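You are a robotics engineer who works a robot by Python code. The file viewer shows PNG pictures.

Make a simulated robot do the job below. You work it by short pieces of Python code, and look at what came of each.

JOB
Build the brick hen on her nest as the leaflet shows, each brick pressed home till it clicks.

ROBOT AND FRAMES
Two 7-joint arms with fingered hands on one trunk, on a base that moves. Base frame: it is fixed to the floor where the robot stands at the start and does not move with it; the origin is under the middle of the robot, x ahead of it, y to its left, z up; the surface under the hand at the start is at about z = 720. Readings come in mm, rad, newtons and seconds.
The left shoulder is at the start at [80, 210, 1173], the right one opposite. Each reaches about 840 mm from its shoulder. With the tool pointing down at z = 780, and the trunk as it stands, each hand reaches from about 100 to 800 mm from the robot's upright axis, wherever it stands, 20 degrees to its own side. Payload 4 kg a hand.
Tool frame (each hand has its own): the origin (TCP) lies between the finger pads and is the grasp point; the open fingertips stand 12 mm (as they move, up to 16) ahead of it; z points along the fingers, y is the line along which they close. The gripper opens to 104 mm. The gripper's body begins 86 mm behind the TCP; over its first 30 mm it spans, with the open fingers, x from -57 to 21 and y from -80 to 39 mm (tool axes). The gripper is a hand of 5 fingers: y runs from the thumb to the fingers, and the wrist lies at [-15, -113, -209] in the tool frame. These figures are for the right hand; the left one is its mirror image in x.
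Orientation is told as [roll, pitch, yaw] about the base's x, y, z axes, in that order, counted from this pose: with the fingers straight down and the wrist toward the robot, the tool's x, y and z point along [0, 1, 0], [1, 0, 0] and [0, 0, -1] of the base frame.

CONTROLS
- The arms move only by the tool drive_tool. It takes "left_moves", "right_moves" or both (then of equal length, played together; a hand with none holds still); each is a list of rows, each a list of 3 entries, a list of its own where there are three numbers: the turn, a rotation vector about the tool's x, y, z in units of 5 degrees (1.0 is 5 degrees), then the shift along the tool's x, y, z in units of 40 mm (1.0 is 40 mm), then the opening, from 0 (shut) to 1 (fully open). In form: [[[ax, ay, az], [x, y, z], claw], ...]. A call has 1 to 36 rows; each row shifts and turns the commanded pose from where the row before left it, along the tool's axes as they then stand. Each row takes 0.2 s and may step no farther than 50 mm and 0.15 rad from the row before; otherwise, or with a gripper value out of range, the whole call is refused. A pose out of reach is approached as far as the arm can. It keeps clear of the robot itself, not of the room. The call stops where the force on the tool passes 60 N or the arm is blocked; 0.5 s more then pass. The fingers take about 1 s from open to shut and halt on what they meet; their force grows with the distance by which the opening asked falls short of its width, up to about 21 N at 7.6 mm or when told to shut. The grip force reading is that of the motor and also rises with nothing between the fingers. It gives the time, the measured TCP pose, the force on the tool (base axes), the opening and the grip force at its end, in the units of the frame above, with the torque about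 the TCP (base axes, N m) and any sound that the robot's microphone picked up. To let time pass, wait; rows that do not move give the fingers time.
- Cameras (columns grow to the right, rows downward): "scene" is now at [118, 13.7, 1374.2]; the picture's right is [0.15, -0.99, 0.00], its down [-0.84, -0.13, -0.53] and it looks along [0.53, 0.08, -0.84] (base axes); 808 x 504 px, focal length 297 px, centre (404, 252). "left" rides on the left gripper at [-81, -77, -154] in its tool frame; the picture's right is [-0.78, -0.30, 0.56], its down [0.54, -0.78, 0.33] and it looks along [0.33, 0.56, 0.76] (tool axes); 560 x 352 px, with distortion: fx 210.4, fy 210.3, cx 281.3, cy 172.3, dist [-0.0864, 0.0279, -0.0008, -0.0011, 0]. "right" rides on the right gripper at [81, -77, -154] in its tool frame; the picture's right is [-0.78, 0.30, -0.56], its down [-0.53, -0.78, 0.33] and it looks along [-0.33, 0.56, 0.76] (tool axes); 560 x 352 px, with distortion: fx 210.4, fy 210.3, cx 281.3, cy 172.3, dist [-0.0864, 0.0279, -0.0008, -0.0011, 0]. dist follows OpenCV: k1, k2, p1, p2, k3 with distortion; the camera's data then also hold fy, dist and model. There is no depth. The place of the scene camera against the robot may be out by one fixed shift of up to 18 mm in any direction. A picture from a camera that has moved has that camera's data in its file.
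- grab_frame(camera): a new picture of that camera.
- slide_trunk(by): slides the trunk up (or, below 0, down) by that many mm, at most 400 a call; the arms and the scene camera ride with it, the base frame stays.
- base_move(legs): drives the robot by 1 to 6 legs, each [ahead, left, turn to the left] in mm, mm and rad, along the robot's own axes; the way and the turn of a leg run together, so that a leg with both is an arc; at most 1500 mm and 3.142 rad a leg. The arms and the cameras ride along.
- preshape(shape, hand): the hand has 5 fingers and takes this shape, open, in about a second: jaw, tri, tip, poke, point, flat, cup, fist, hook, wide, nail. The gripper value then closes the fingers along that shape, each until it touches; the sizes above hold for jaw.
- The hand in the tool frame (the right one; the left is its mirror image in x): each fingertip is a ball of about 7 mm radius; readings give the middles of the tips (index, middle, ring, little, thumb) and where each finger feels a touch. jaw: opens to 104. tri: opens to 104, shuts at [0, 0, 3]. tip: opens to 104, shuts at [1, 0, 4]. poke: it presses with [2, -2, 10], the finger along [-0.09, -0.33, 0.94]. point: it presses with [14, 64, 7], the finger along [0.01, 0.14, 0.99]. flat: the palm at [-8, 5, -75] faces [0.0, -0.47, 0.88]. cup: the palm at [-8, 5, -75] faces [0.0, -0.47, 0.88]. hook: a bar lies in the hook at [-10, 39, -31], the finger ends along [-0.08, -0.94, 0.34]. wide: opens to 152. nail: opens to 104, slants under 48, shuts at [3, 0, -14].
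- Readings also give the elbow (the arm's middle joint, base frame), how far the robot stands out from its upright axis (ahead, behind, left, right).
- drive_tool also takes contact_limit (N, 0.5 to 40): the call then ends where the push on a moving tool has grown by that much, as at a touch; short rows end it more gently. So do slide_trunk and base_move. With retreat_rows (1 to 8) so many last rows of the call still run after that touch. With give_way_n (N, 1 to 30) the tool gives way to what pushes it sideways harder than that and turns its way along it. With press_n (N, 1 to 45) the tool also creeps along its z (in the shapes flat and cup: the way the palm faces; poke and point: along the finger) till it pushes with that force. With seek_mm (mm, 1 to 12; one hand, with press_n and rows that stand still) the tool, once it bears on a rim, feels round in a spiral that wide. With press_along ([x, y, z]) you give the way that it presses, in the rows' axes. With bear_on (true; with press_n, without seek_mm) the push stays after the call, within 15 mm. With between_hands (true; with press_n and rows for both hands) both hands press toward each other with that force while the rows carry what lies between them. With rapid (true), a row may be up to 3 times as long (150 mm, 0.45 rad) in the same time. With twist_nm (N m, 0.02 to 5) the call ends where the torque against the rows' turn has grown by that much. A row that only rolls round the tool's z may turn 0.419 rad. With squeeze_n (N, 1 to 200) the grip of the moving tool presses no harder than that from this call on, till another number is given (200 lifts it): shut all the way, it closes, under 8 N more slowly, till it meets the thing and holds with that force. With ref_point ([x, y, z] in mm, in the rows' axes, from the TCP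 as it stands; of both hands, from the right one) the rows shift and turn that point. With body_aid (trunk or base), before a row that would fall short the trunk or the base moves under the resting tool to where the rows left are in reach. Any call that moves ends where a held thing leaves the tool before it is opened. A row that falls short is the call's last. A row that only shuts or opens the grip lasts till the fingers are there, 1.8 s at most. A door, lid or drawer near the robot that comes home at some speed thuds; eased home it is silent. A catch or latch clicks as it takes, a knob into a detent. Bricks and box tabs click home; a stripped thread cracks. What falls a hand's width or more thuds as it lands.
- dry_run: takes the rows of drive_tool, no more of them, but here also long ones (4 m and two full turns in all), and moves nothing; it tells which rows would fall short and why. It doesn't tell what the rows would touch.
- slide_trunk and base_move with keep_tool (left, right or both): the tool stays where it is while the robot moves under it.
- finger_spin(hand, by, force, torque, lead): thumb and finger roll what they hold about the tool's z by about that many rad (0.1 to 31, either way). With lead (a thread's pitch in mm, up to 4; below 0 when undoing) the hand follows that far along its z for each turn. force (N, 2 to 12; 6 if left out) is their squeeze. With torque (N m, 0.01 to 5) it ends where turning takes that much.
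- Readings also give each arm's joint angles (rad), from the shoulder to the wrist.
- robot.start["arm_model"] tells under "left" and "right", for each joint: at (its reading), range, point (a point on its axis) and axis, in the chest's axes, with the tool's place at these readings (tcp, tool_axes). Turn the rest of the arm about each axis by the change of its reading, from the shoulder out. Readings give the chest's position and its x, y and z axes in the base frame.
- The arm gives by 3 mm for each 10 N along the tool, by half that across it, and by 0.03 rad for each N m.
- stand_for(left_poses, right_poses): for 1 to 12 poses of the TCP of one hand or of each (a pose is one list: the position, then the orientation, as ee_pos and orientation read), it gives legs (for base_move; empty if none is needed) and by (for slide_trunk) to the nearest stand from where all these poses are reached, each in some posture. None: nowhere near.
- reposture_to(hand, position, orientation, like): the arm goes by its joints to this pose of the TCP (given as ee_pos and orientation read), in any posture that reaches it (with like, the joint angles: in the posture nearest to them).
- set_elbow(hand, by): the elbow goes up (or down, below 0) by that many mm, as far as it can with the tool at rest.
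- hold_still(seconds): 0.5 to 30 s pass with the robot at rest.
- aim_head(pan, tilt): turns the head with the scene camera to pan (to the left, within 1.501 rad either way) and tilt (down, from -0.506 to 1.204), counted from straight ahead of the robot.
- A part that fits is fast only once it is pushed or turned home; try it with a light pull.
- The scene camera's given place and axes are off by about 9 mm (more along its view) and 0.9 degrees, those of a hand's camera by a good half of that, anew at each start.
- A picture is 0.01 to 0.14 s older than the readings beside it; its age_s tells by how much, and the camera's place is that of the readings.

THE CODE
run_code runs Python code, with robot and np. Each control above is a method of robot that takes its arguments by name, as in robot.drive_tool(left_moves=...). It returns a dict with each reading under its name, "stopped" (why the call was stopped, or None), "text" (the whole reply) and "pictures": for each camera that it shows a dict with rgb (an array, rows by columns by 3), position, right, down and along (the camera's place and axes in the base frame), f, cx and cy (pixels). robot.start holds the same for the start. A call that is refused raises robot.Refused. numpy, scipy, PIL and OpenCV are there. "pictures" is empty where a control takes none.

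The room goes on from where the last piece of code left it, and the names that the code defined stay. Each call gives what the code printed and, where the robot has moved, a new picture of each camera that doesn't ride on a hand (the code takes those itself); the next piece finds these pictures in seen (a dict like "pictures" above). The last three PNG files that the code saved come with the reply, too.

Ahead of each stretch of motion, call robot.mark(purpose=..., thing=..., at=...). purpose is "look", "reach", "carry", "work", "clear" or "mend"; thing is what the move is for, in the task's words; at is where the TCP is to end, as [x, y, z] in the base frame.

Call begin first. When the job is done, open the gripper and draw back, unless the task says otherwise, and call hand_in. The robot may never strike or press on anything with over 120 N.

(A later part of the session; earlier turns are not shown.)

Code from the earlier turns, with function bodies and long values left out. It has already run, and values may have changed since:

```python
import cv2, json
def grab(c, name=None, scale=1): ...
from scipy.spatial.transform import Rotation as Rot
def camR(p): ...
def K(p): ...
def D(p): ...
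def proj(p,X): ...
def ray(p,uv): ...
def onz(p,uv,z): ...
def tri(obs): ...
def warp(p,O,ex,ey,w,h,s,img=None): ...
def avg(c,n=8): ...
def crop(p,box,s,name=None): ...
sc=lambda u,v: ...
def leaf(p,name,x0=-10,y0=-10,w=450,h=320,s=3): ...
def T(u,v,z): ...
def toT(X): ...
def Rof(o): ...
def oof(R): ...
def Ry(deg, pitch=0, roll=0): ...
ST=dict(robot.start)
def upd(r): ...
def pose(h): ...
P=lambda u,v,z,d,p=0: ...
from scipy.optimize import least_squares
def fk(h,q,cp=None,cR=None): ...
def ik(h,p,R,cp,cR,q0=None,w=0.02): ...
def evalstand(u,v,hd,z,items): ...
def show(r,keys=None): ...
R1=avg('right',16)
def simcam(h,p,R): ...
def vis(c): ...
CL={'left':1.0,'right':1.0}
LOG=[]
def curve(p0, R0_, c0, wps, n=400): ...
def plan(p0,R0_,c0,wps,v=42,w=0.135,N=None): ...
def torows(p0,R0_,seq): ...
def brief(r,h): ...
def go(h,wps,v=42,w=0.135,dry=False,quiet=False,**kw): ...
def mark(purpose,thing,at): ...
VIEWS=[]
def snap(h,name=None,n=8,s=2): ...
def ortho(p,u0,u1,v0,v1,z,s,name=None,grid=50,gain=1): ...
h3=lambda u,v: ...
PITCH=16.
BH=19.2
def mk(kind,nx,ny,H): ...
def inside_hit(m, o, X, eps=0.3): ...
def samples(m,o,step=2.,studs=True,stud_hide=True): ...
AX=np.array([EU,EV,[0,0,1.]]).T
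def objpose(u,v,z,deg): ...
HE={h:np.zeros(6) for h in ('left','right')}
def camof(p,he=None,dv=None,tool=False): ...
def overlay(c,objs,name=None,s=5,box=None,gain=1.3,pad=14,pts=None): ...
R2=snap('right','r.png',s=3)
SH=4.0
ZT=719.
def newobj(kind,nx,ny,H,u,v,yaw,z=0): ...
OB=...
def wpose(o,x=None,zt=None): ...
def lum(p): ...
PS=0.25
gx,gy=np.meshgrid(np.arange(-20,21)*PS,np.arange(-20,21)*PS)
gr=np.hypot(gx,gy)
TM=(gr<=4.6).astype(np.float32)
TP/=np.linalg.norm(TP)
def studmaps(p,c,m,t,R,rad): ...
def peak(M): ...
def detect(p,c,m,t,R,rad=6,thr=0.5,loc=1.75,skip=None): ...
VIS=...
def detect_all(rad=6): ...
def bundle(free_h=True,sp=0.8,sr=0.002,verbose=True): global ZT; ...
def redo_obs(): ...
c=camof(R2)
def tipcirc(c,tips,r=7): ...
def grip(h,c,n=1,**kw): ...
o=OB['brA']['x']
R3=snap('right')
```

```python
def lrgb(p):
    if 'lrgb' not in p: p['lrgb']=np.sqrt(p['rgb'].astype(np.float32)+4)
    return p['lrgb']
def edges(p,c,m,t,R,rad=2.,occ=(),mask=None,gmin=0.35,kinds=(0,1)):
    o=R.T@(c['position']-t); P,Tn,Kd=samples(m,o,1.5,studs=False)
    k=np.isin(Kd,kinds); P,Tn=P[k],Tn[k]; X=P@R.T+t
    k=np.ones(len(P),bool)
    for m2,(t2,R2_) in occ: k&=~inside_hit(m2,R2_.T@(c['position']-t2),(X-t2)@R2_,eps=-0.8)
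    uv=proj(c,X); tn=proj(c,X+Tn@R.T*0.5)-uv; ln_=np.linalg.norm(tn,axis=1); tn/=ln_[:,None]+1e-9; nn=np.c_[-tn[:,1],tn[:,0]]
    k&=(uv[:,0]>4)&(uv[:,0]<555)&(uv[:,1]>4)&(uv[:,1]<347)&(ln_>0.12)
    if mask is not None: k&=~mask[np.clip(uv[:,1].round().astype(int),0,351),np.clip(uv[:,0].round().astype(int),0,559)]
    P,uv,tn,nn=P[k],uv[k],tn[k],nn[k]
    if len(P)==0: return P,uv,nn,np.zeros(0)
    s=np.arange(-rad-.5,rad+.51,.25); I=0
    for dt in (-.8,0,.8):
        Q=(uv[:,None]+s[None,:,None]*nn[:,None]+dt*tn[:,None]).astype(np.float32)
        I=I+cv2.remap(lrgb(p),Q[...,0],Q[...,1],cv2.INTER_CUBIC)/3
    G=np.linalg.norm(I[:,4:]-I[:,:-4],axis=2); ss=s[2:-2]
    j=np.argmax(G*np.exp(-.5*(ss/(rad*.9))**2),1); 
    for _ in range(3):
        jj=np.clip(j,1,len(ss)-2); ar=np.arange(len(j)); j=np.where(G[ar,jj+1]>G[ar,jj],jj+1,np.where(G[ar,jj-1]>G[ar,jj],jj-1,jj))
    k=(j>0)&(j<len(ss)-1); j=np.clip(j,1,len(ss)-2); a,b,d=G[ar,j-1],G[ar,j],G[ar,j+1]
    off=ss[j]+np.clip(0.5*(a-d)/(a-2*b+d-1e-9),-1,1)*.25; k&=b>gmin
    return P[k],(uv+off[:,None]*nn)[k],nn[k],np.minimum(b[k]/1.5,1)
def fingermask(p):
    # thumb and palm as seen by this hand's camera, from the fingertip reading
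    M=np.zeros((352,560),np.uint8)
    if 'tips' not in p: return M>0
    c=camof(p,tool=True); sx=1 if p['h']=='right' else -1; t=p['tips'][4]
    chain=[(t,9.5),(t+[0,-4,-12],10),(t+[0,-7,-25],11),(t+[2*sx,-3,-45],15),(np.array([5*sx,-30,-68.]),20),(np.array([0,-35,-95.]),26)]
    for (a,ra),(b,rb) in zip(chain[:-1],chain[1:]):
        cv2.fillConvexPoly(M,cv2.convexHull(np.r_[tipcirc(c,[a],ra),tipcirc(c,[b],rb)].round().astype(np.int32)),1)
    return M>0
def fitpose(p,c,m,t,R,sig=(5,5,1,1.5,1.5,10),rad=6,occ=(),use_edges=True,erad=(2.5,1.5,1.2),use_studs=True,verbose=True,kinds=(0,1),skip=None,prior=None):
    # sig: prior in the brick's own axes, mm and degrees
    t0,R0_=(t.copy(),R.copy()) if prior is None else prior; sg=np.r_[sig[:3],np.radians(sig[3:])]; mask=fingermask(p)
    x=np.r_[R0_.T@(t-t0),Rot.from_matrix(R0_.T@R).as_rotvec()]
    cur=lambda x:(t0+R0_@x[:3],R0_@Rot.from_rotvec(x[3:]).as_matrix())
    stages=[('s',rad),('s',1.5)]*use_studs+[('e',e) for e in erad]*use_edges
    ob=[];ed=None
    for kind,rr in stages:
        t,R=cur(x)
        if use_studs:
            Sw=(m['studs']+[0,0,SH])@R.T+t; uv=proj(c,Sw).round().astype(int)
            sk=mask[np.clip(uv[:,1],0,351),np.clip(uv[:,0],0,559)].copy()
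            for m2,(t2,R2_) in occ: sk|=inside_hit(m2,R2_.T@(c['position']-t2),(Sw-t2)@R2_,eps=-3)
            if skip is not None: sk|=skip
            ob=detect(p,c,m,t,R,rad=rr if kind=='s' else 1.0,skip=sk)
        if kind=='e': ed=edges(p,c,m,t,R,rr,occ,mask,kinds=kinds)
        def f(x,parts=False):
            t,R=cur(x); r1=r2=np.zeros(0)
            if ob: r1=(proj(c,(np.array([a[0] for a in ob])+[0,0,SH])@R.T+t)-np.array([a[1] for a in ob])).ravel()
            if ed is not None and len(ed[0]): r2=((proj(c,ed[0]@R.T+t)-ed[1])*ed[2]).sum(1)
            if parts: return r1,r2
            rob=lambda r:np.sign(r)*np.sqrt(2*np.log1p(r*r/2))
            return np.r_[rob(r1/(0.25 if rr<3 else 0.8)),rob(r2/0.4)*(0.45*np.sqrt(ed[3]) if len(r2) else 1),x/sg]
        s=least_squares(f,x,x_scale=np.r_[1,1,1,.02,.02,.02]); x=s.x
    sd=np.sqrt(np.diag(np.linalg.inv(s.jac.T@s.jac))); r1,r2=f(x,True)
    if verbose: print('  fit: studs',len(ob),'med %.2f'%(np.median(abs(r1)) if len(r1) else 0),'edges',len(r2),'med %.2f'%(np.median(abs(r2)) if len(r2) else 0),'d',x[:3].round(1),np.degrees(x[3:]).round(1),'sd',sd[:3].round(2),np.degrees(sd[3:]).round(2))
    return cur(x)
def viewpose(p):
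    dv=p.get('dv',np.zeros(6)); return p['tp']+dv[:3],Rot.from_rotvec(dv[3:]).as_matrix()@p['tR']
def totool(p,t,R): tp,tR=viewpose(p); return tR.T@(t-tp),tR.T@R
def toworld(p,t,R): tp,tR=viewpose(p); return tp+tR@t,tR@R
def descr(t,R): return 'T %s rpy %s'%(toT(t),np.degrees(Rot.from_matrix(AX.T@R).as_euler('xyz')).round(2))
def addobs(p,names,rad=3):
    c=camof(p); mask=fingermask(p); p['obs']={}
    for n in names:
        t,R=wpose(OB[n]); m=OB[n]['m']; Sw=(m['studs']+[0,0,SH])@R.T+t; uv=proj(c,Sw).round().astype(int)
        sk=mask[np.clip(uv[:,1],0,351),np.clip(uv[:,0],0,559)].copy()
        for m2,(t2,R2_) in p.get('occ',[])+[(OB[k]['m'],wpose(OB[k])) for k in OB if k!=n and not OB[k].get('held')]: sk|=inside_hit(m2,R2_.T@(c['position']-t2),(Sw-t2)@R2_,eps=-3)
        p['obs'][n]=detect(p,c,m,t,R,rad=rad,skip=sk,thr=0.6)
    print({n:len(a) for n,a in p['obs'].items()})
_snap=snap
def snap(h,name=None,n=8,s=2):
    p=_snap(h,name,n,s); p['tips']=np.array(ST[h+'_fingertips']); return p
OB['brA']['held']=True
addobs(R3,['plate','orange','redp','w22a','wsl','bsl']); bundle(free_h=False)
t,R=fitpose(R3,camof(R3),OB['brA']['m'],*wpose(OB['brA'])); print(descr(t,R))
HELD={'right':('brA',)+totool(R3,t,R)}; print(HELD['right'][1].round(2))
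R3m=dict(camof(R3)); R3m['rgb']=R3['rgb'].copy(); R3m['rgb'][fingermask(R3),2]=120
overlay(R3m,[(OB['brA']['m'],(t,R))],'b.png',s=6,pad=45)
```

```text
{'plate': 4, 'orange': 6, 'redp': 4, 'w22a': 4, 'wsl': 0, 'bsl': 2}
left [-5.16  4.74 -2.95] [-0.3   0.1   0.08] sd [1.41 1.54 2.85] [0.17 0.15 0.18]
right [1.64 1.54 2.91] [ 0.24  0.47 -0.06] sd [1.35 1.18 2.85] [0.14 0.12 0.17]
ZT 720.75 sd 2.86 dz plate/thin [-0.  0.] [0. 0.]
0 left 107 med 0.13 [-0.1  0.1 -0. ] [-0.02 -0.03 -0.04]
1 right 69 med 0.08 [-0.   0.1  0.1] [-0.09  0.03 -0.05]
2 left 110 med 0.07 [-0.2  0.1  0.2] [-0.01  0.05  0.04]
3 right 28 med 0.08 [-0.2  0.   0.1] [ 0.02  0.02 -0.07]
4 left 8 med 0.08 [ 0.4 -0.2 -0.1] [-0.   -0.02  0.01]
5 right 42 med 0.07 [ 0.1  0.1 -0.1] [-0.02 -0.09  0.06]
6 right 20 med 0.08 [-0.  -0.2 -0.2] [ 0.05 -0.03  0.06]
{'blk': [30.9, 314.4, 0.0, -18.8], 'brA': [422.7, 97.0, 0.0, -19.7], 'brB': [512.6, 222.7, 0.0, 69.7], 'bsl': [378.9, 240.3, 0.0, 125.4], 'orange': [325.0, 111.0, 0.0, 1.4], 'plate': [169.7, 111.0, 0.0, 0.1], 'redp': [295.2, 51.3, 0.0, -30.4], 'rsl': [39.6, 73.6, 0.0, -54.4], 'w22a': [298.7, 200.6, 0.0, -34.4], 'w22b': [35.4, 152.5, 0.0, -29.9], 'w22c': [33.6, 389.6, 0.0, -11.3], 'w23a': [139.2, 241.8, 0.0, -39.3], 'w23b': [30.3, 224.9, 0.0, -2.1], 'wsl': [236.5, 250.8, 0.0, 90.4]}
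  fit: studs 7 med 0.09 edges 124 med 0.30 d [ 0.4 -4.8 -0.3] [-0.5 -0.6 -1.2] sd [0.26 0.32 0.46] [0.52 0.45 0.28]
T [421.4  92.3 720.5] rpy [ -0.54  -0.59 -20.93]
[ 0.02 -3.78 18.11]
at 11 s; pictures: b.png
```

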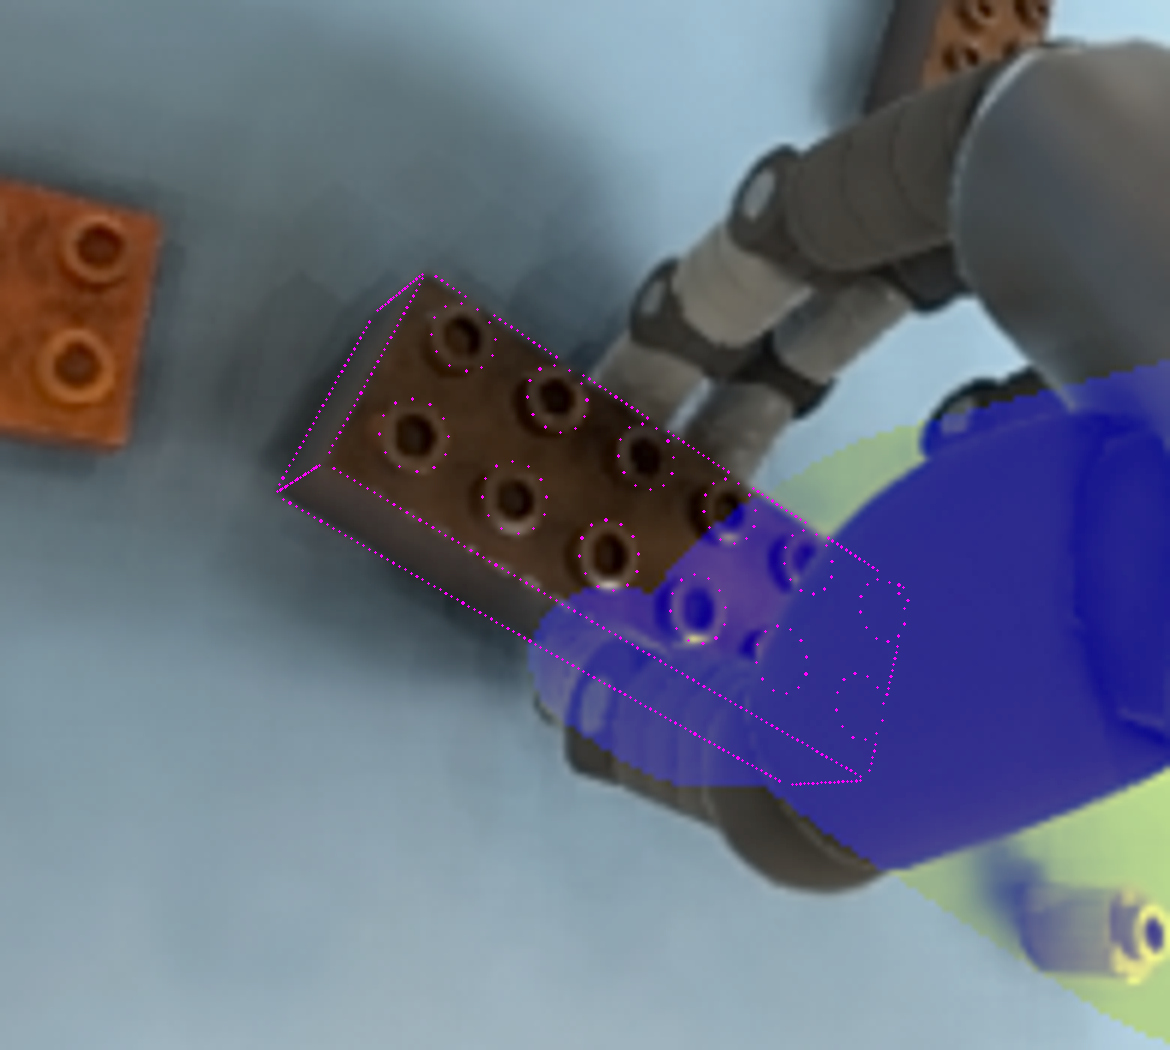

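```python
def fingermask(p):
    M=np.zeros((352,560),np.uint8)
    if 'tips' not in p: return M>0
    c=camof(p,tool=True); sx=1 if p['h']=='right' else -1; t=p['tips'][4]
    chain=[(t,9.0),(t+[0,-6,-9],10),(t+[0,-13,-24],11),(t+[1*sx,-15,-45],14.5),(np.array([3*sx,-36,-68.]),19),(np.array([0,-38,-95.]),26)]
    for (a,ra),(b,rb) in zip(chain[:-1],chain[1:]):
        cv2.fillConvexPoly(M,cv2.convexHull(np.r_[tipcirc(c,[a],ra),tipcirc(c,[b],rb)].round().astype(np.int32)),1)
    return M>0
def cell(cx,cy,z,yaw):
    # brick pose from plate coordinates (studs from the front left corner, mm above the plate's top)
    o=OB['plate']['x']; a=np.radians(o[3]); du,dv=(cx-5)*PITCH,(cy-4)*PITCH
    return np.array([o[0]+du*np.cos(a)-dv*np.sin(a),o[1]+du*np.sin(a)+dv*np.cos(a),6.4+z,o[3]+yaw])
def toolfor(h,x,dz=0):
    n,t,R=HELD[h]; bt,bR=objpose(x[0],x[1],ZT+x[2]+dz,x[3]); tR=bR@R.T
    return bt-tR@t,tR
TGT=(3,4,0,90)
p1,R1_=toolfor('right',cell(*TGT),16)
mark('carry','brown 2x6 brick (step 2)',toolfor('right',cell(*TGT))[0])
p0,R0_=pose('right')
go('right',[(p0+[0,0,65],R0_,None),(T(280,105,815),Ry(35),None),(p1+[0,0,45],R1_,None),(p1,R1_,None)])
R4=snap('right','r.png',s=3)
```

```text
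t 15.7 stopped None right T [134.1 112.1 759.2] ori [ 0.4  -0.46 91.55] F [0.1, -0.3, -0.4] M [0.01, 0.01, 0.03] w 24.6 gf 20.9 elbow [531.  28. 931.] q [-0.55  0.68 -0.74  1.12  0.71 -1.05 -0.47]
   > right_touch: [[8.1, 14.3, 4.1], [-8.8, 14.1, 4.1], -, -, [-0.5, -17.3, 3.0]]
   > right joints allow a turn about the tool's z of: [2.094, -1.047]
   err [ 0.1  1.  -2.1] [-0.07 -0.04  0.04]
at 16 s; pictures: scene, r.png
```

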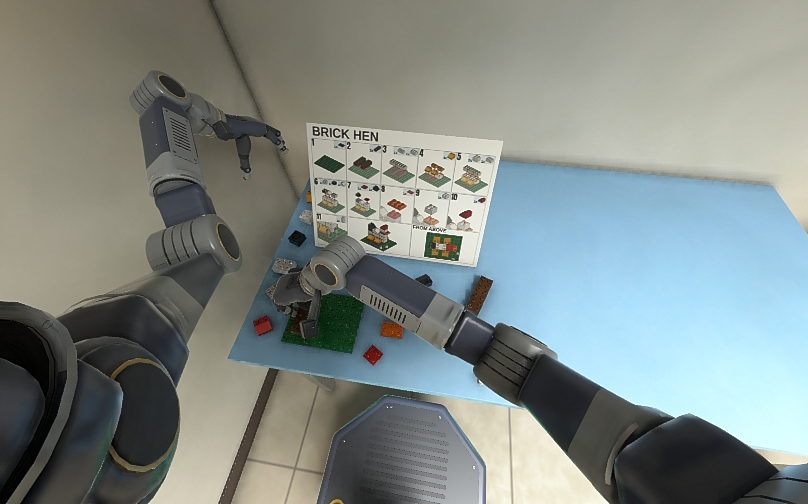

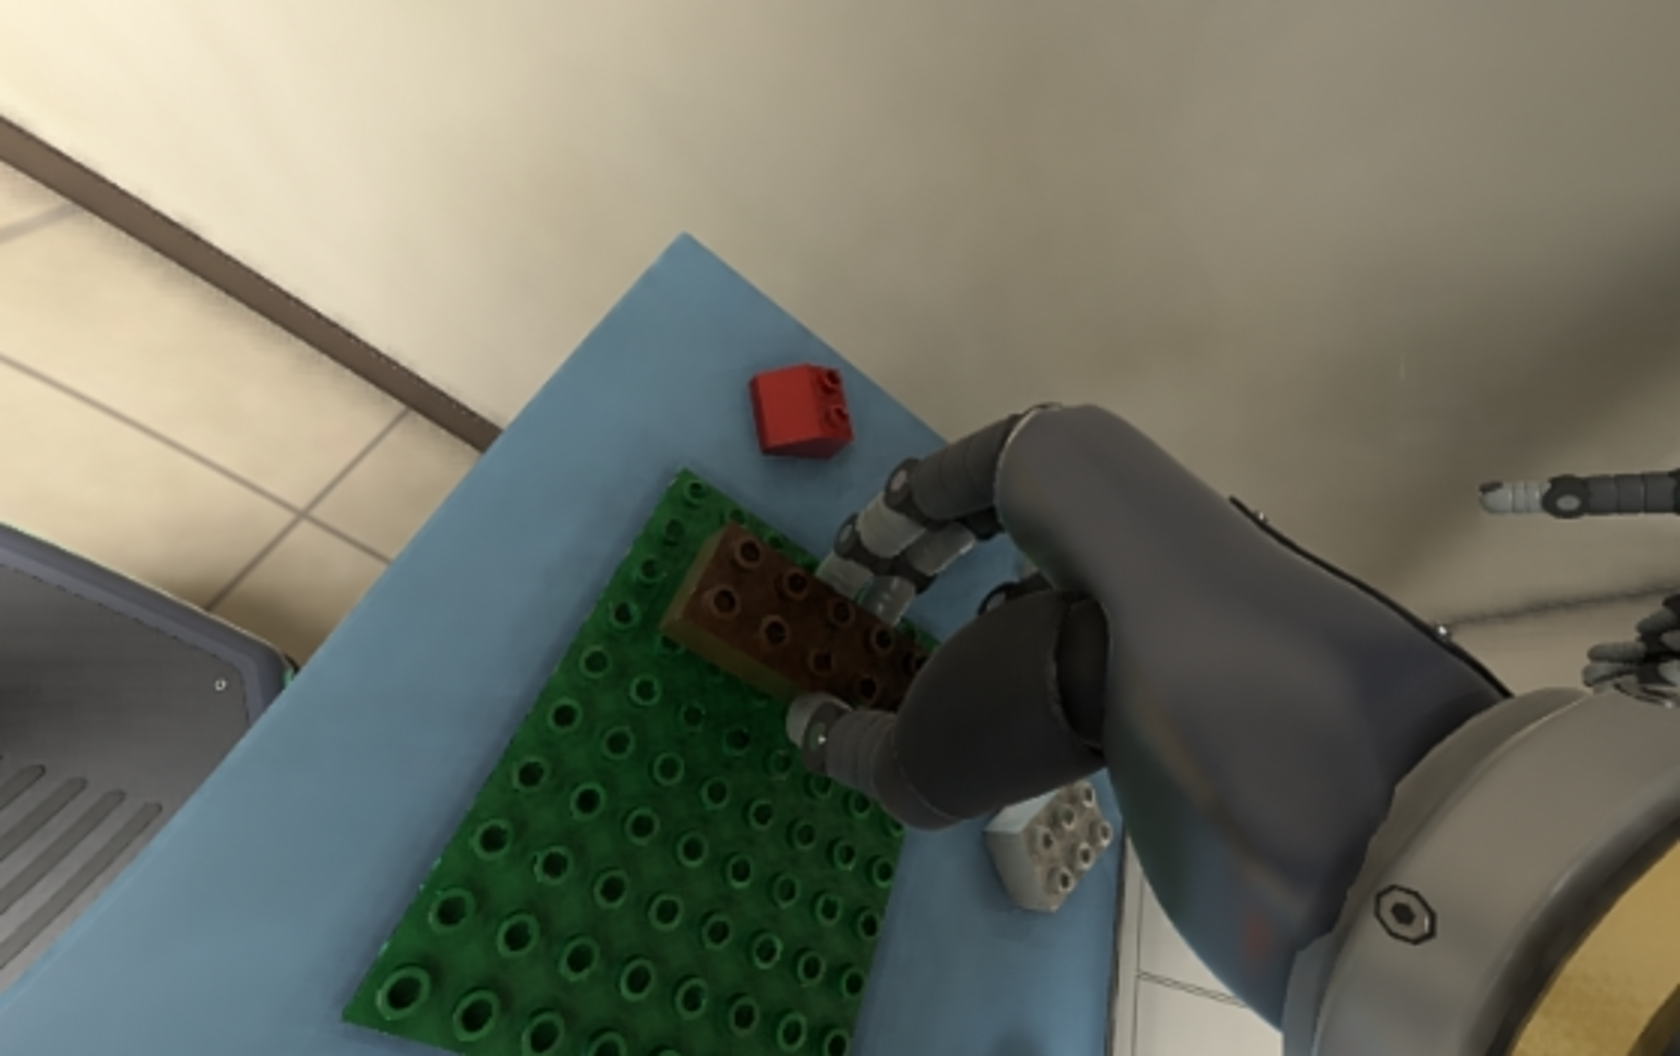

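```python
def heldocc(p,h):
    n,t,R=HELD[h]; p['occ']=[(OB[n]['m'],toworld(p,t,R))]
heldocc(R4,'right'); addobs(R4,['plate','rsl','w23a'],rad=5); bundle(free_h=False,sp=0.6); heldocc(R4,'right'); addobs(R4,['plate','rsl','w23a'],rad=1.5); bundle(free_h=False,sp=0.6)
def refit_held(p,sig=(2,2,1,1.5,1.5,3),rad=3,**kw):
    h=p['h']; n,t,R=HELD[h]; t,R=fitpose(p,camof(p),OB[n]['m'],*toworld(p,t,R),sig=sig,rad=rad,**kw); HELD[h]=(n,)+totool(p,t,R)
    print('  held',n,'in tool',HELD[h][1].round(2),'world',descr(t,R)); return t,R
t,R=fitpose(R3,camof(R3),OB['brA']['m'],*objpose(421.4,92.3,ZT,-20.9),sig=(5,5,.2,.5,.5,5),rad=3); HELD['right']=('brA',)+totool(R3,t,R); print(HELD['right'][1].round(2))
t,R=refit_held(R4); print('target',cell(*TGT))
overlay(camof(R4),[(OB['brA']['m'],(t,R)),(OB['plate']['m'],wpose(OB['plate']))],'b.png',s=6,box=(110,140,340,352),gain=1.8)
```

```text
{'plate': 49, 'rsl': 2, 'w23a': 0}
left [-6.    6.13 -2.6 ] [-0.35  0.15 -0.04] sd [0.91 1.04 2.84] [0.14 0.14 0.14]
right [0.88 3.72 2.85] [ 0.24  0.49 -0.21] sd [0.51 0.52 2.84] [0.11 0.09 0.11]
ZT 720.33 sd 2.85 dz plate/thin [-0.  0.] [0. 0.]
0 left 107 med 0.13 [ 0.4  0.  -0. ] [-0.03 -0.06 -0.04]
1 right 69 med 0.09 [ 0.7 -0.2  0. ] [-0.12  0.02 -0.02]
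2 left 110 med 0.07 [-0.2  0.2  0.2] [0.01 0.05 0.07]
3 right 28 med 0.07 [-0.2  0.  -0. ] [ 0.02  0.04 -0.03]
4 left 8 med 0.08 [ 0.  -0.  -0.1] [ 0.01  0.   -0.  ]
5 right 42 med 0.07 [-0.1  0.2 -0.4] [ 0.02 -0.07  0.07]
6 right 20 med 0.09 [-0.1 -0.1 -0.4] [ 0.06 -0.03  0.07]
7 right 51 med 0.08 [-0.5 -0.2  0.8] [ 0.06 -0.02 -0.09]
{'blk': [32.2, 315.2, 0.0, -18.8], 'brA': [424.2, 99.0, 0.0, -19.6], 'brB': [514.0, 225.1, 0.0, 69.8], 'bsl': [380.1, 242.2, 0.0, 125.5], 'orange': [326.4, 112.8, 0.0, 1.5], 'plate': [171.2, 112.4, 0.0, 0.2], 'redp': [296.8, 52.9, 0.0, -30.3], 'rsl': [41.5, 74.7, 0.0, -53.7], 'w22a': [299.9, 202.3, 0.0, -34.3], 'w22b': [36.9, 153.5, 0.0, -29.8], 'w22c': [34.8, 390.4, 0.0, -11.2], 'w23a': [140.4, 243.1, 0.0, -39.1], 'w23b': [31.7, 225.9, 0.0, -1.9], 'wsl': [237.6, 252.4, 0.0, 90.6]}
{'plate': 43, 'rsl': 2, 'w23a': 0}
left [-6.    6.14 -2.58] [-0.36  0.15 -0.04] sd [0.91 1.04 2.84] [0.14 0.14 0.14]
right [0.84 3.72 2.85] [ 0.25  0.48 -0.2 ] sd [0.51 0.52 2.84] [0.11 0.09 0.11]
ZT 720.30 sd 2.85 dz plate/thin [-0.  0.] [0. 0.]
0 left 107 med 0.13 [ 0.4  0.  -0. ] [-0.03 -0.06 -0.04]
1 right 69 med 0.09 [ 0.7 -0.2  0. ] [-0.11  0.01 -0.02]
2 left 110 med 0.07 [-0.2  0.2  0.2] [0.01 0.05 0.07]
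3 right 28 med 0.07 [-0.2  0.  -0. ] [ 0.02  0.03 -0.03]
4 left 8 med 0.08 [-0.  -0.  -0.1] [ 0.01  0.   -0.  ]
5 right 42 med 0.07 [-0.1  0.2 -0.5] [ 0.02 -0.07  0.07]
6 right 20 med 0.09 [-0.1 -0.1 -0.4] [ 0.06 -0.04  0.07]
7 right 45 med 0.07 [-0.5 -0.2  0.9] [ 0.03 -0.01 -0.09]
{'blk': [32.1, 315.2, 0.0, -18.8], 'brA': [424.2, 99.0, 0.0, -19.6], 'brB': [513.9, 225.1, 0.0, 69.8], 'bsl': [380.1, 242.2, 0.0, 125.5], 'orange': [326.4, 112.8, 0.0, 1.5], 'plate': [171.1, 112.4, 0.0, 0.2], 'redp': [296.8, 52.9, 0.0, -30.3], 'rsl': [41.4, 74.7, 0.0, -53.6], 'w22a': [299.9, 202.3, 0.0, -34.3], 'w22b': [36.9, 153.6, 0.0, -29.8], 'w22c': [34.7, 390.4, 0.0, -11.2], 'w23a': [140.4, 243.1, 0.0, -39.1], 'w23b': [31.6, 225.9, 0.0, -1.9], 'wsl': [237.6, 252.4, 0.0, 90.6]}
  fit: studs 8 med 0.08 edges 133 med 0.31 d [0.6 2.4 0. ] [-0.3 -0.3  0.2] sd [0.19 0.18 0.18] [0.36 0.34 0.24]
[-0.74 -1.49 18.06]
  fit: studs 8 med 0.07 edges 143 med 0.18 d [-0.2 -0.  -0.1] [-0.3 -0.2  0. ] sd [0.21 0.25 0.38] [0.44 0.4  0.24]
  held brA in tool [-0.59 -1.49 18.17] world T [135.  112.4 741.9] rpy [-6.000e-02 -0.000e+00  9.015e+01]
target [139.14039004 112.31166843   6.4         90.202495  ]
at 16 s; pictures: b.png
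```

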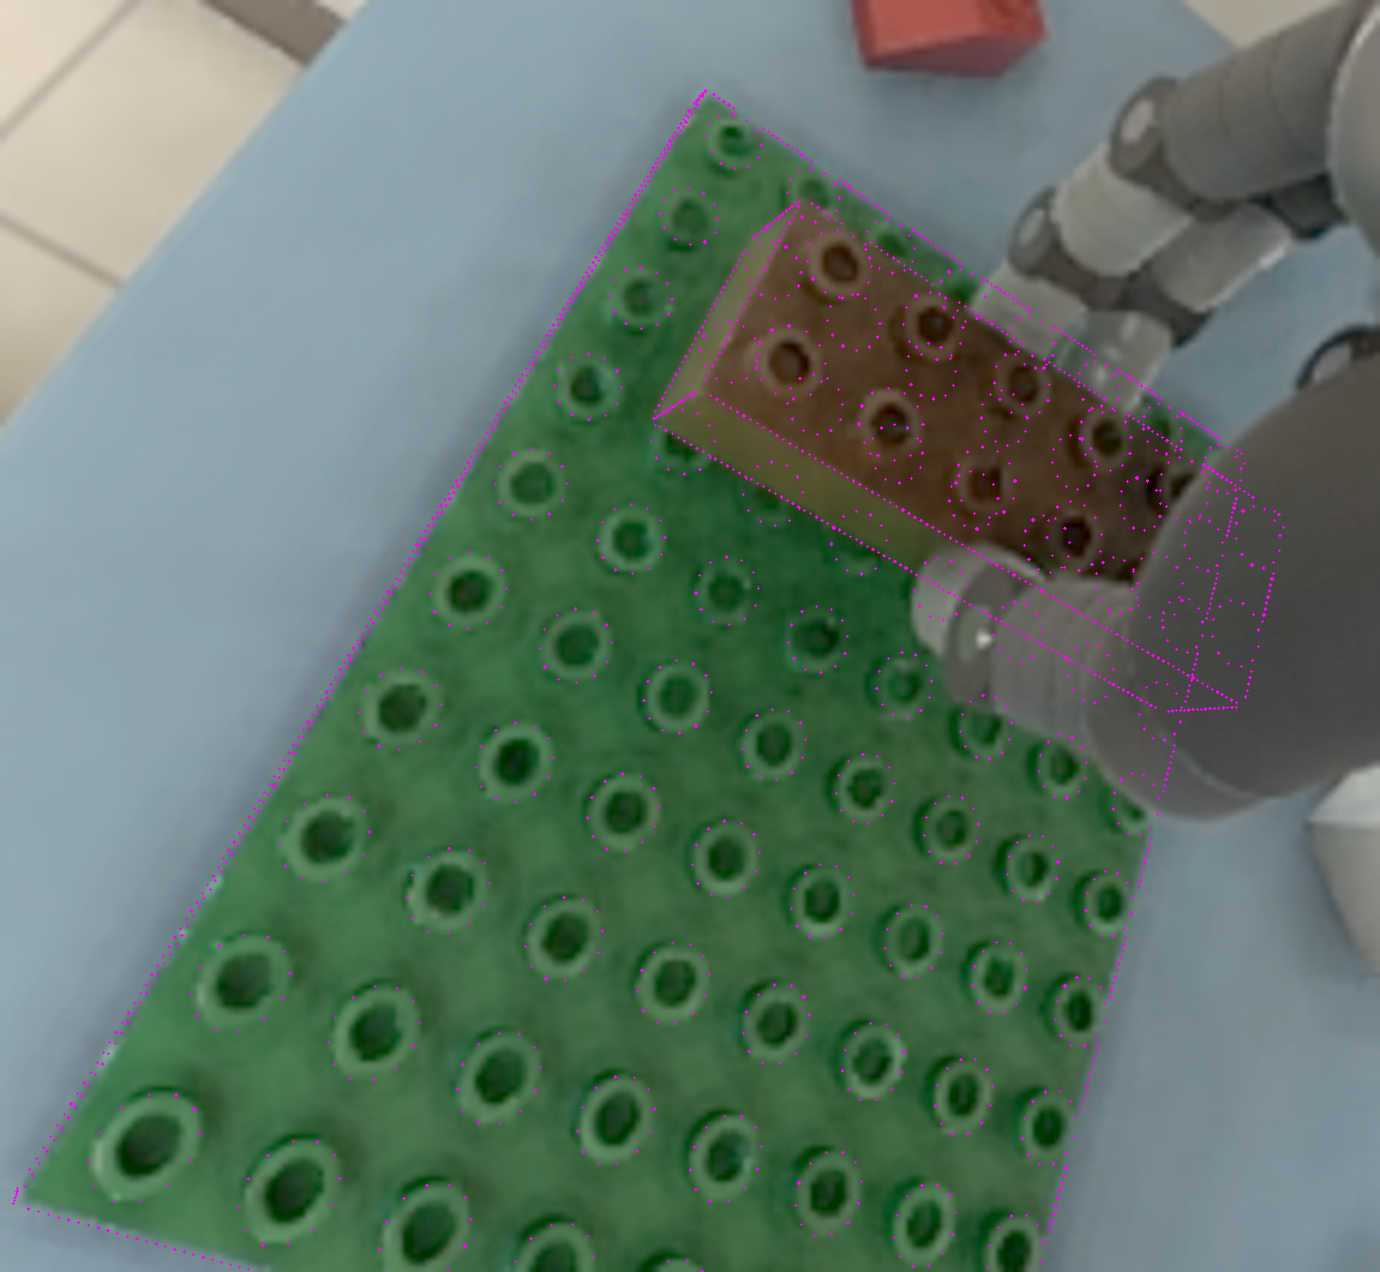

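```python
def go(h,wps,v=42,w=0.135,dry=False,quiet=False,start=None,**kw):
    p0,R0_=pose(h) if start is None else start; wps=[(a,b,CL[h] if c is None else c) for a,b,c in wps]
    seq=plan(p0,R0_,CL[h],wps,v,w); rows=torows(p0,R0_,seq)
    d=robot.dry_run(**{h+'_moves':rows[:36]})
    if dry or 'every row is in reach' not in d['text']:
        print('DRY',len(rows),d['text']); 
        if not dry: raise RuntimeError('not in reach')
        return None
    assert len(rows)<=36
    r=upd(robot.drive_tool(**{h+'_moves':rows},**kw)); CL[h]=wps[-1][2]; LOG.append(r['text'])
    if not quiet:
        brief(r,h); p,R=pose(h); print('   err',((p-wps[-1][0])@AX).round(1),np.degrees(Rot.from_matrix(wps[-1][1].T@R).as_rotvec()).round(2))
    if r['stopped'] and not kw.get('contact_limit'): raise RuntimeError('stopped')
    return r
def locate(p,names,rad=3,sp=1.0,sr=0.003):
    # correct this view's pose on things whose place is known
    for rr in (rad,1.2):
        addobs(p,names,rr)
        X=np.array([(a[0]+[0,0,SH])@wpose(OB[n])[1].T+wpose(OB[n])[0] for n,ob in p['obs'].items() for a in ob]); uv=np.array([a[1] for ob in p['obs'].values() for a in ob])
        if len(X)==0: print('  no studs'); return
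        def f(dv,raw=False):
            r=(proj(camof(p,dv=dv),X)-uv).ravel()
            if raw: return r
            r=r/0.25; return np.r_[np.sign(r)*np.sqrt(2*np.log1p(r*r/2)),dv[:3]/sp,dv[3:]/sr]
        p['dv']=least_squares(f,p.get('dv',np.zeros(6)),x_scale=[1,1,1,.003,.003,.003]).x
    print('  located: n',len(X),'med %.2f'%np.median(abs(f(p['dv'],True))),'dv',(p['dv'][:3]@AX).round(1),np.degrees(p['dv'][3:]@AX).round(2))
def offset(t,R,x):
    bt,bR=objpose(x[0],x[1],ZT+x[2],x[3]); print('  OFF target (u,v,z)',((t-bt)@AX).round(2),'rot',np.degrees(Rot.from_matrix(R@bR.T).as_rotvec()@AX).round(2))
p1,R1_=toolfor('right',cell(*TGT),5.5)
go('right',[(p1+[0,0,5],R1_,None),(p1,R1_,None)],v=6,start=viewpose(R4))
R5=snap('right'); heldocc(R5,'right'); locate(R5,['plate']); t,R=refit_held(R5,sig=(1,1,.5,1,1,1)); offset(t,R,cell(*TGT))
```

```text
t 16.7 stopped None right T [137.8 112.1 749.4] ori [ 0.4  -0.57 91.49] F [0.0, 0.3, 0.4] M [0.0, -0.02, 0.02] w 24.6 gf 20.9 elbow [534.  25. 923.] q [-0.54  0.66 -0.74  1.11  0.71 -1.03 -0.48]
   > right_touch: [[7.8, 15.4, 3.3], [-8.9, 13.9, 3.8], -, -, [-0.1, -16.5, 2.9]]
   > right joints allow a turn about the tool's z of: [2.269, -1.047]
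   err [-0.1  0.3 -1. ] [-0.06  0.03  0.03]
{'plate': 45}
{'plate': 45}
  located: n 45 med 0.06 dv [-0.2 -0.2  0.4] [ 0.13 -0.08 -0.12]
  fit: studs 8 med 0.06 edges 146 med 0.20 d [ 0.1  0.2 -0.1] [ 0.3 -0.1 -0. ] sd [0.2  0.24 0.32] [0.44 0.38 0.24]
  held brA in tool [-0.68 -1.33 18.28] world T [138.7 112.6 731.5] rpy [ 0.25 -0.2  90.05]
  OFF target (u,v,z) [-0.44  0.26  4.82] rot [ 0.2   0.25 -0.15]
at 17 s; pictures: scene
```

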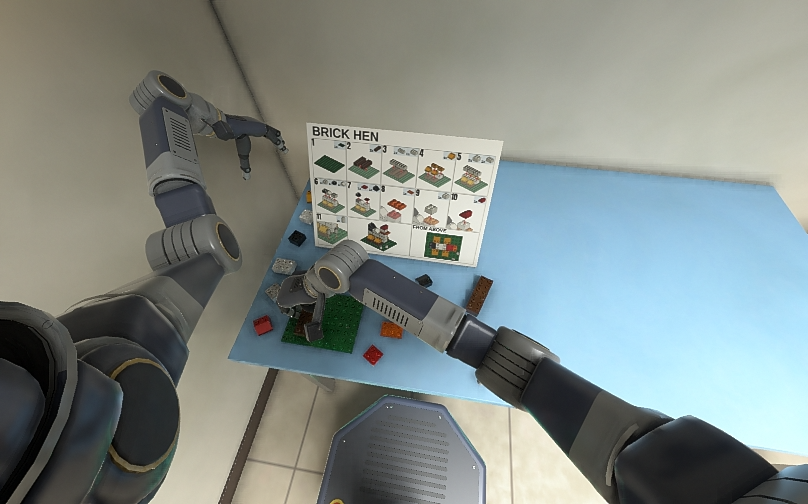

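```python
def press(h,n,rows=6,shift=(0,0,0),**kw):
    rs=[[[0,0,0],[0,0,0],CL[h]] for _ in range(rows)]; rs[0][1]=(pose(h)[1].T@(AX@np.array(shift,float))/40).tolist()
    r=upd(robot.drive_tool(**{h+'_moves':rs},press_n=n,**kw)); LOG.append(r['text']); brief(r,h); print('   tips',[r[h+'_fingertips'][i] for i in (0,1,4)]); return r
mark('work','press the brown brick home (step 2)',toolfor('right',cell(*TGT))[0])
r=press('right',20,shift=(0.4,-0.2,0))
print(r['text'])
R6=snap('right'); heldocc(R6,'right'); locate(R6,['plate']); t,R=refit_held(R6,sig=(2,2,3,3,3,2)); offset(t,R,cell(*TGT))
overlay(camof(R6),[(OB['brA']['m'],(t,R))],'b.png',s=8,pad=25,gain=1.8)
```

```text
t 18.2 stopped None right T [136.3 111.3 746.1] ori [ 0.23 -0.97 91.32] F [-3.3, -3.2, 21.8] M [-0.1, 0.11, -0.02] w 25.4 gf 21.2 elbow [534.  21. 925.] q [-0.55  0.65 -0.73  1.09  0.72 -1.   -0.5 ]
   > right_touch: [[7.7, 13.6, 4.2], [-9.5, 13.2, 3.2], -, -, [0.0, -18.0, 2.7]]
   > right joints allow a turn about the tool's z of: [2.269, -1.047]
   tips [[7.8, 18.6, 3.9], [-8.9, 17.8, 2.7], [-0.4, -23.1, 2.9]]
t: 18.2
left_ee_pos: [830.5, 330.7, 877.3]
left_orientation: [0.003, 0.002, -0.788]
left_ft_force: [0.4, 0.0, 0.0]
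left_mean force: [0.06, -0.02, -0.36]
left_moment: [-0.02, -0.02, -0.03]
left_width: 103.9
left_gripper_force: 0.1
left_shape: jaw
left_fingertips: [[-6.3, 58.6, 3.5], [11.2, 58.7, 3.9], [28.1, 60.7, 0.1], [42.9, 57.1, -18.8], [0.3, -59.3, 1.7]]
left_joint angles: [0.552, 1.084, 0.054, 0.668, 0.496, -1.4, -1.016]
left_elbow: [477.2, 355.9, 1013.5]
right_ee_pos: [470.5, 274.4, 746.1]
right_orientation: [0.004, -0.017, 1.236]
right_ft_force: [-3.3, -3.2, 21.8]
right_mean force: [-1.91, -3.44, 16.53]
right_moment: [-0.1, 0.11, -0.02]
right_width: 25.4
right_gripper_force: 21.2
right_shape: tri
right_fingertips: [[7.8, 18.6, 3.9], [-8.9, 17.8, 2.7], [-25.0, -3.9, -65.9], [-38.2, -5.2, -71.1], [-0.4, -23.1, 2.9]]
right_touch: [[7.7, 13.6, 4.2], [-9.5, 13.2, 3.2], -, -, [0.0, -18.0, 2.7]]
right_joint angles: [-0.546, 0.654, -0.733, 1.087, 0.717, -1.002, -0.497]
right_elbow: [246.7, -67.0, 925.4]
right joints allow a turn about the tool's z of: [2.269, -1.047]
trunk travel left (down, up): [-548.0, 292.0]
robot x, y, heading: [76.3, 138.8, -0.359]
stands out: [719.0, 270.0, 562.0, 299.0]
chest position: [79.3, 140.1, 1173.1]
chest axes: [[0.9369, -0.3496, -0.0014], [0.3496, 0.9369, -0.0001], [0.0013, -0.0003, 1.0]]
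head pan, tilt: [0.154, 1.004]
{'plate': 44}
{'plate': 44}
  located: n 44 med 0.06 dv [ 0.5  0.9 -0.5] [0.14 0.01 0.03]
  fit: studs 8 med 0.10 edges 142 med 0.23 d [-0.1 -1.1  1.8] [-0.3  0.3 -0.1] sd [0.23 0.3  0.43] [0.51 0.42 0.27]
  held brA in tool [-0.56 -2.44 16.48] world T [138.9 112.7 729.1] rpy [ 4.500e-01 -6.000e-02  8.993e+01]
  OFF target (u,v,z) [-0.22  0.4   2.37] rot [ 0.06  0.45 -0.27]
at 18 s; pictures: scene, b.png
```

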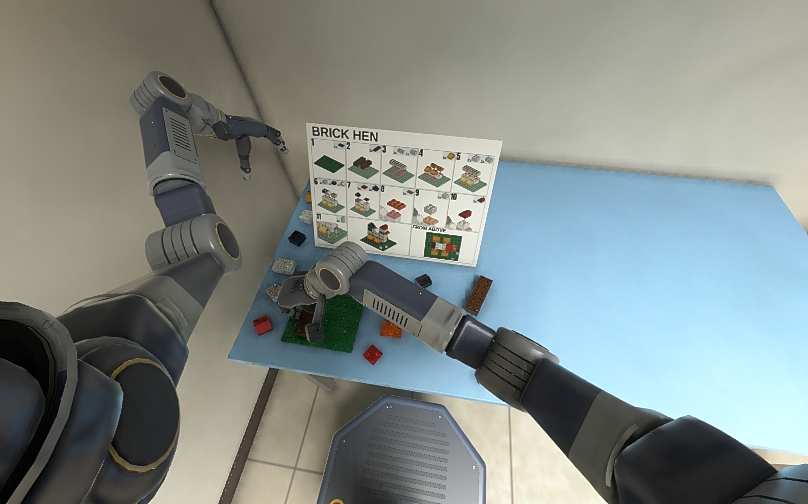

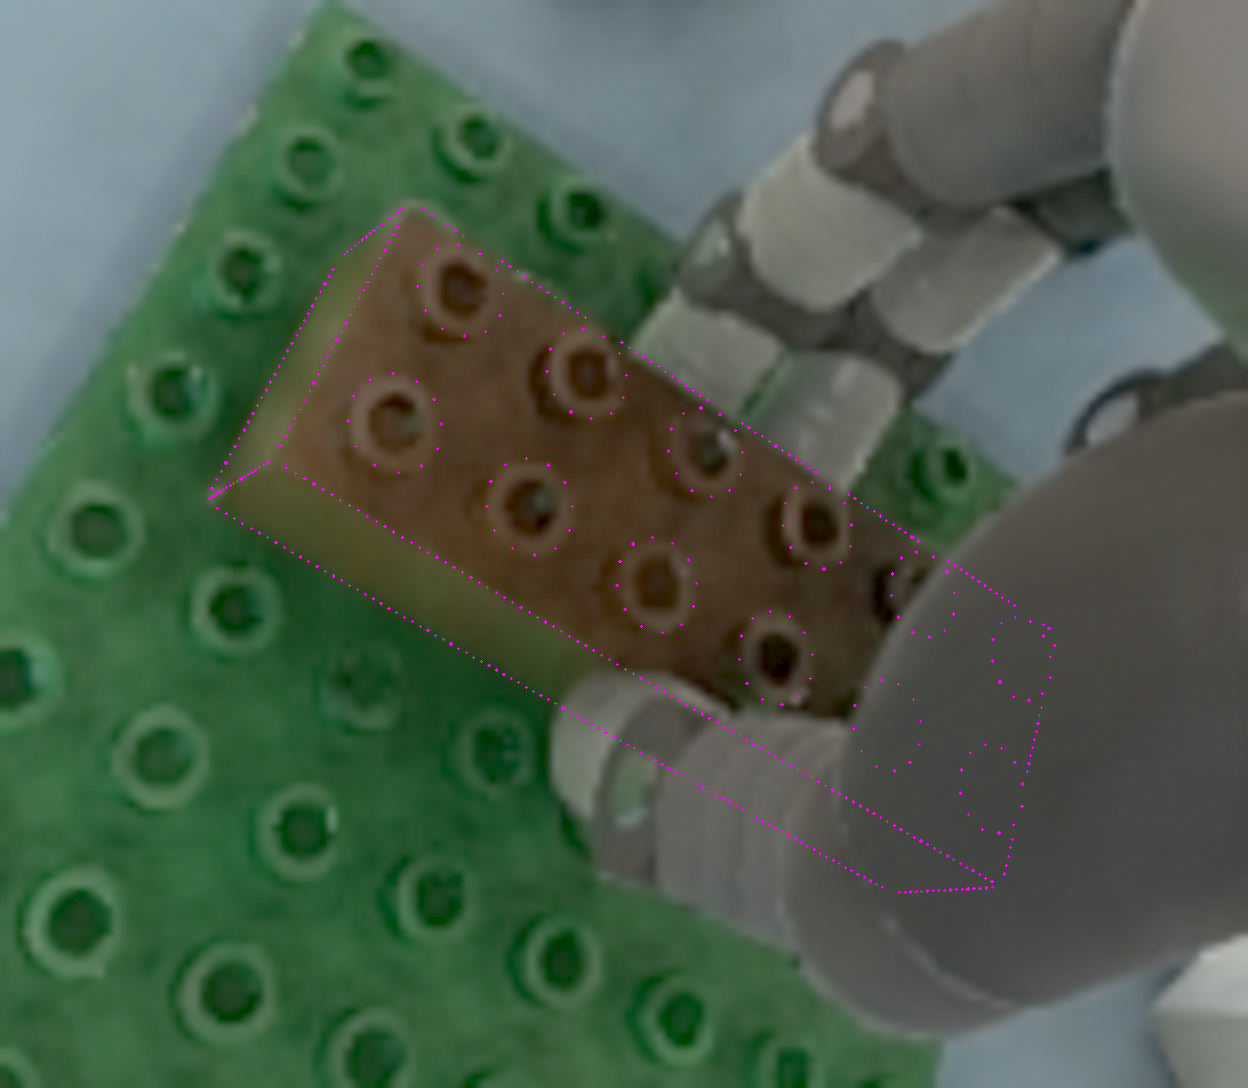

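```python
r=press('right',35,rows=6)
R7=snap('right'); heldocc(R7,'right'); locate(R7,['plate']); t,R=refit_held(R7,sig=(2,2,3,3,3,2)); offset(t,R,cell(*TGT))
overlay(camof(R7),[(OB['brA']['m'],(t,R))],'b.png',s=8,pad=25,gain=1.8)
```

```text
t 19.6 stopped None right T [136.1 113.3 742.6] ori [-6.000e-02 -1.090e+00  9.143e+01] F [-5.8, -4.2, 34.6] M [-0.39, 0.07, -0.01] w 26.4 gf 20.9 elbow [532.  21. 925.] q [-0.56  0.66 -0.73  1.06  0.72 -0.98 -0.51]
   > right_touch: [[7.9, 12.2, 3.7], [-10.0, 12.4, 0.9], -, -, [-1.4, -20.5, 4.8]]
   > right joints allow a turn about the tool's z of: [2.269, -0.873]
   tips [[8.1, 16.0, 2.9], [-9.1, 15.5, 2.0], [-0.5, -23.8, 2.4]]
{'plate': 43}
{'plate': 43}
  located: n 43 med 0.08 dv [-0.9 -0.9 -0.6] [ 0.08  0.06 -0.07]
  fit: studs 8 med 0.11 edges 137 med 0.26 d [-0.3 -1.5  3.2] [-0.9  0.3  0. ] sd [0.24 0.3  0.42] [0.5  0.41 0.27]
  held brA in tool [-0.18 -3.87 13.3 ] world T [138.8 112.8 728.6] rpy [-3.000e-01 -2.000e-02  8.997e+01]
  OFF target (u,v,z) [-0.33  0.46  1.89] rot [ 0.02 -0.3  -0.23]
at 20 s; pictures: scene, b.png
```

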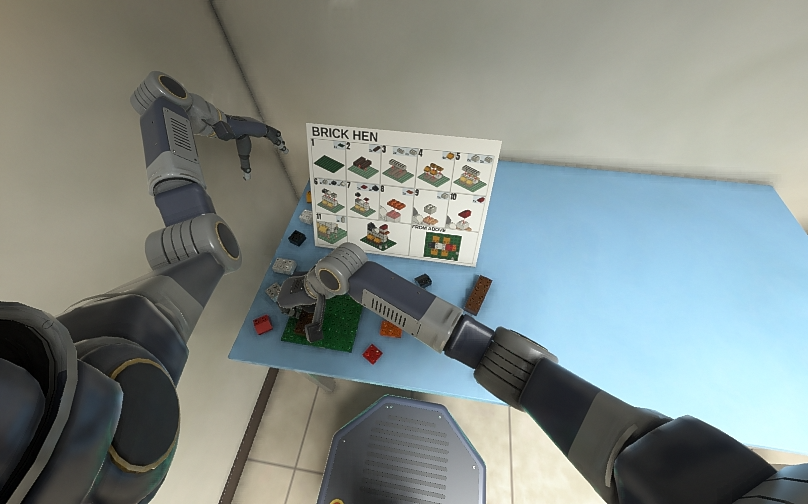

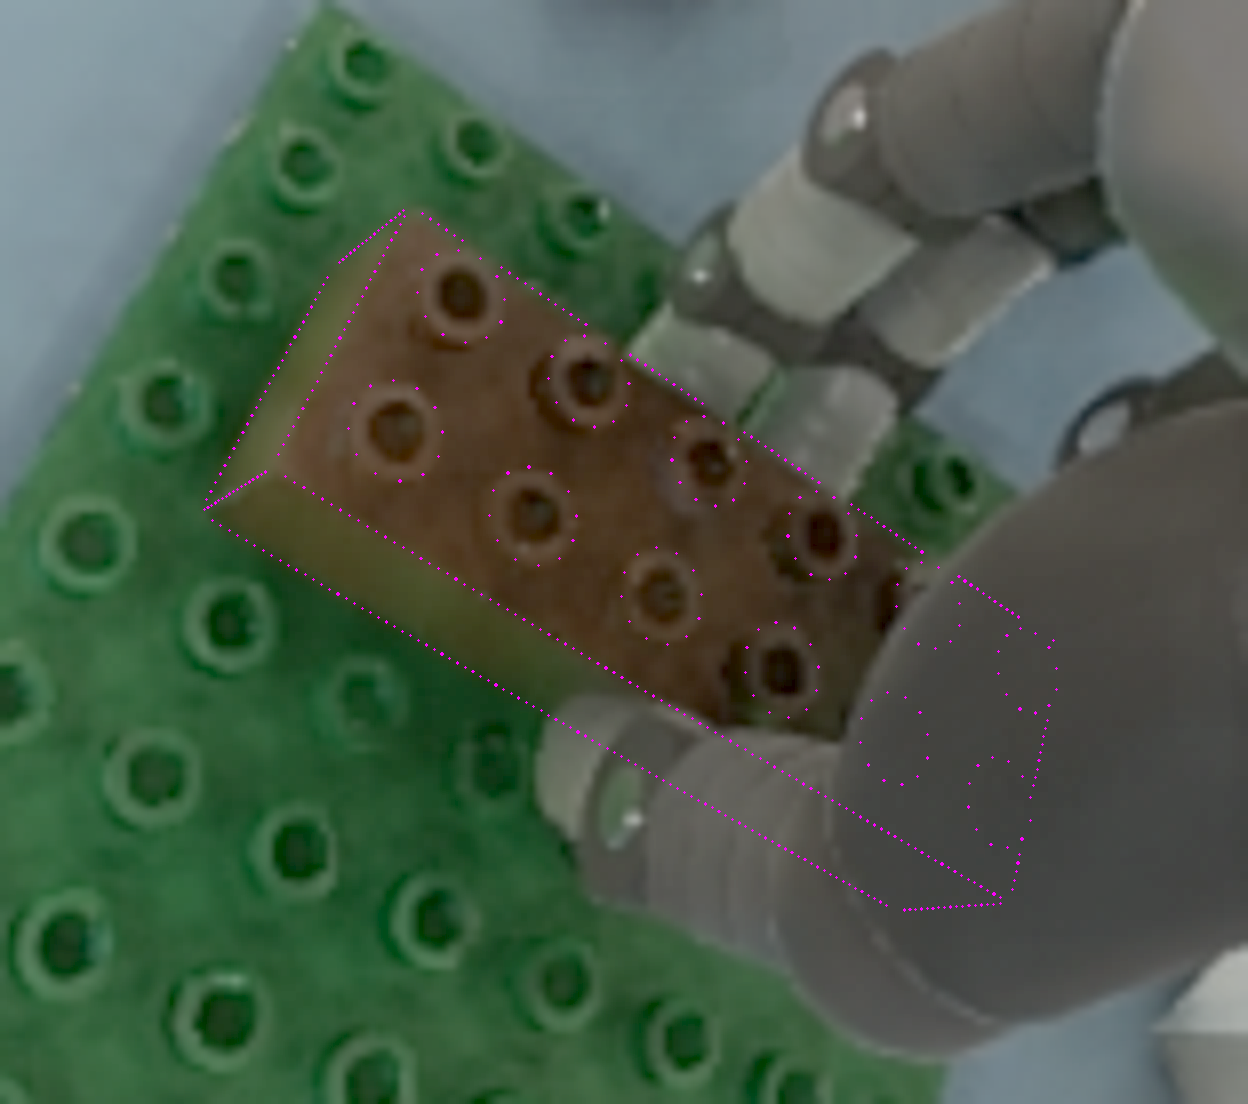

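```python
def cmdoff(h):
    d=robot.dry_run(**{h+'_moves':[[[0,0,0],[0,0,0],CL[h]]]}); k=[k for k in d if 'fingertips' in k][0]
    p,R=pose(h); return ((np.array(d[k])-(np.array(ST[h+'_fingertips'])@R.T+p)).mean(0)@AX).round(1)
print(cmdoff('right'),cmdoff('left'))
```

```text
[  1.7  -2.2 -19.9] [-1.7  0.9 -2.2]
at 20 s; pictures: scene
```

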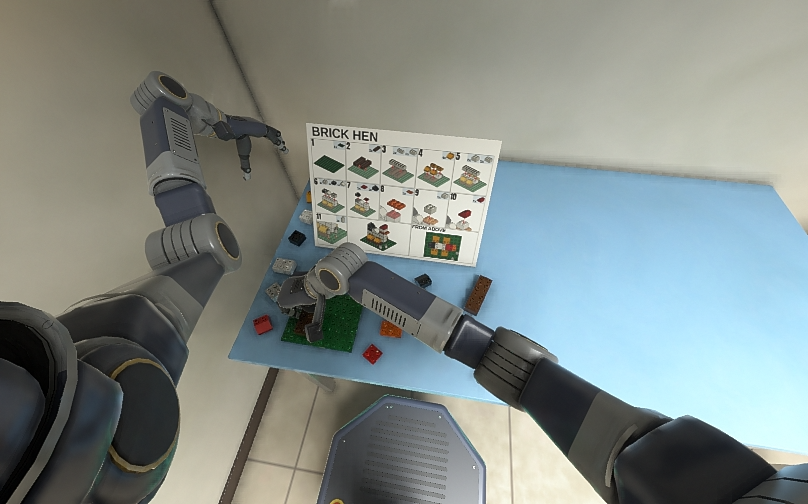

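```python
def cmdpose(h):
    p,R=pose(h); return p+AX@cmdoff(h),R
def run(h,seq,start,**kw):
    rows=torows(start[0],start[1],seq)
    r=upd(robot.drive_tool(**{h+'_moves':rows},**kw)); CL[h]=seq[-1][2]; LOG.append(r['text']); brief(r,h); return r
OB['brA']['x']=cell(*TGT); OB['brA']['held']=False
s0=(cmdpose('right')[0],R1_)
b=T(OB['brA']['x'][0],OB['brA']['x'][1],0); Z=lambda z:b+[0,0,z]
mark('work','press the brown brick home (step 2)',Z(760))
seq=[(Z(733),R1_,0.0),(Z(742),R1_,0.2),(Z(745),R1_,0.40),(Z(752),R1_,0.40),(Z(763),R1_,0.40),(Z(770),R1_,0.30),(Z(771),R1_,0.1),(Z(770),R1_,0.0),(Z(767),R1_,0.0)]
r=run('right',seq,s0); print(r['right_fingertips'])
R8=snap('right'); locate(R8,['plate']); t,R=fitpose(R8,camof(R8),OB['brA']['m'],*wpose(OB['brA']),sig=(1,1,3,2,2,1),rad=3); offset(t,R,cell(*TGT))
overlay(camof(R8),[(OB['brA']['m'],(t,R))],'b.png',s=8,pad=35,gain=1.8)
```

```text
t 21.9 stopped None right T [140.2 113.  766.8] ori [ 0.29 -0.46 91.49] F [0.1, 0.2, 1.0] M [0.02, -0.02, 0.0] w 2.4 gf 0.1 elbow [535.  28. 928.] q [-0.53  0.66 -0.73  1.15  0.7  -1.08 -0.46]
   > right joints allow a turn about the tool's z of: [2.094, -1.047]
[[9.0, 6.6, 3.9], [-8.9, 7.6, 3.4], [-24.9, -6.6, -55.1], [-36.2, -8.8, -61.5], [0.0, -10.8, 3.4]]
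{'plate': 0}
  no studs
  fit: studs 4 med 0.11 edges 179 med 0.15 d [ 1.3 -3.4 -1.1] [-0.4  0.8 -0. ] sd [0.25 0.34 0.95] [0.54 0.57 0.26]
  OFF target (u,v,z) [ 3.36  1.33 -1.14] rot [-0.77 -0.42 -0.03]
at 22 s; pictures: scene, b.png
```

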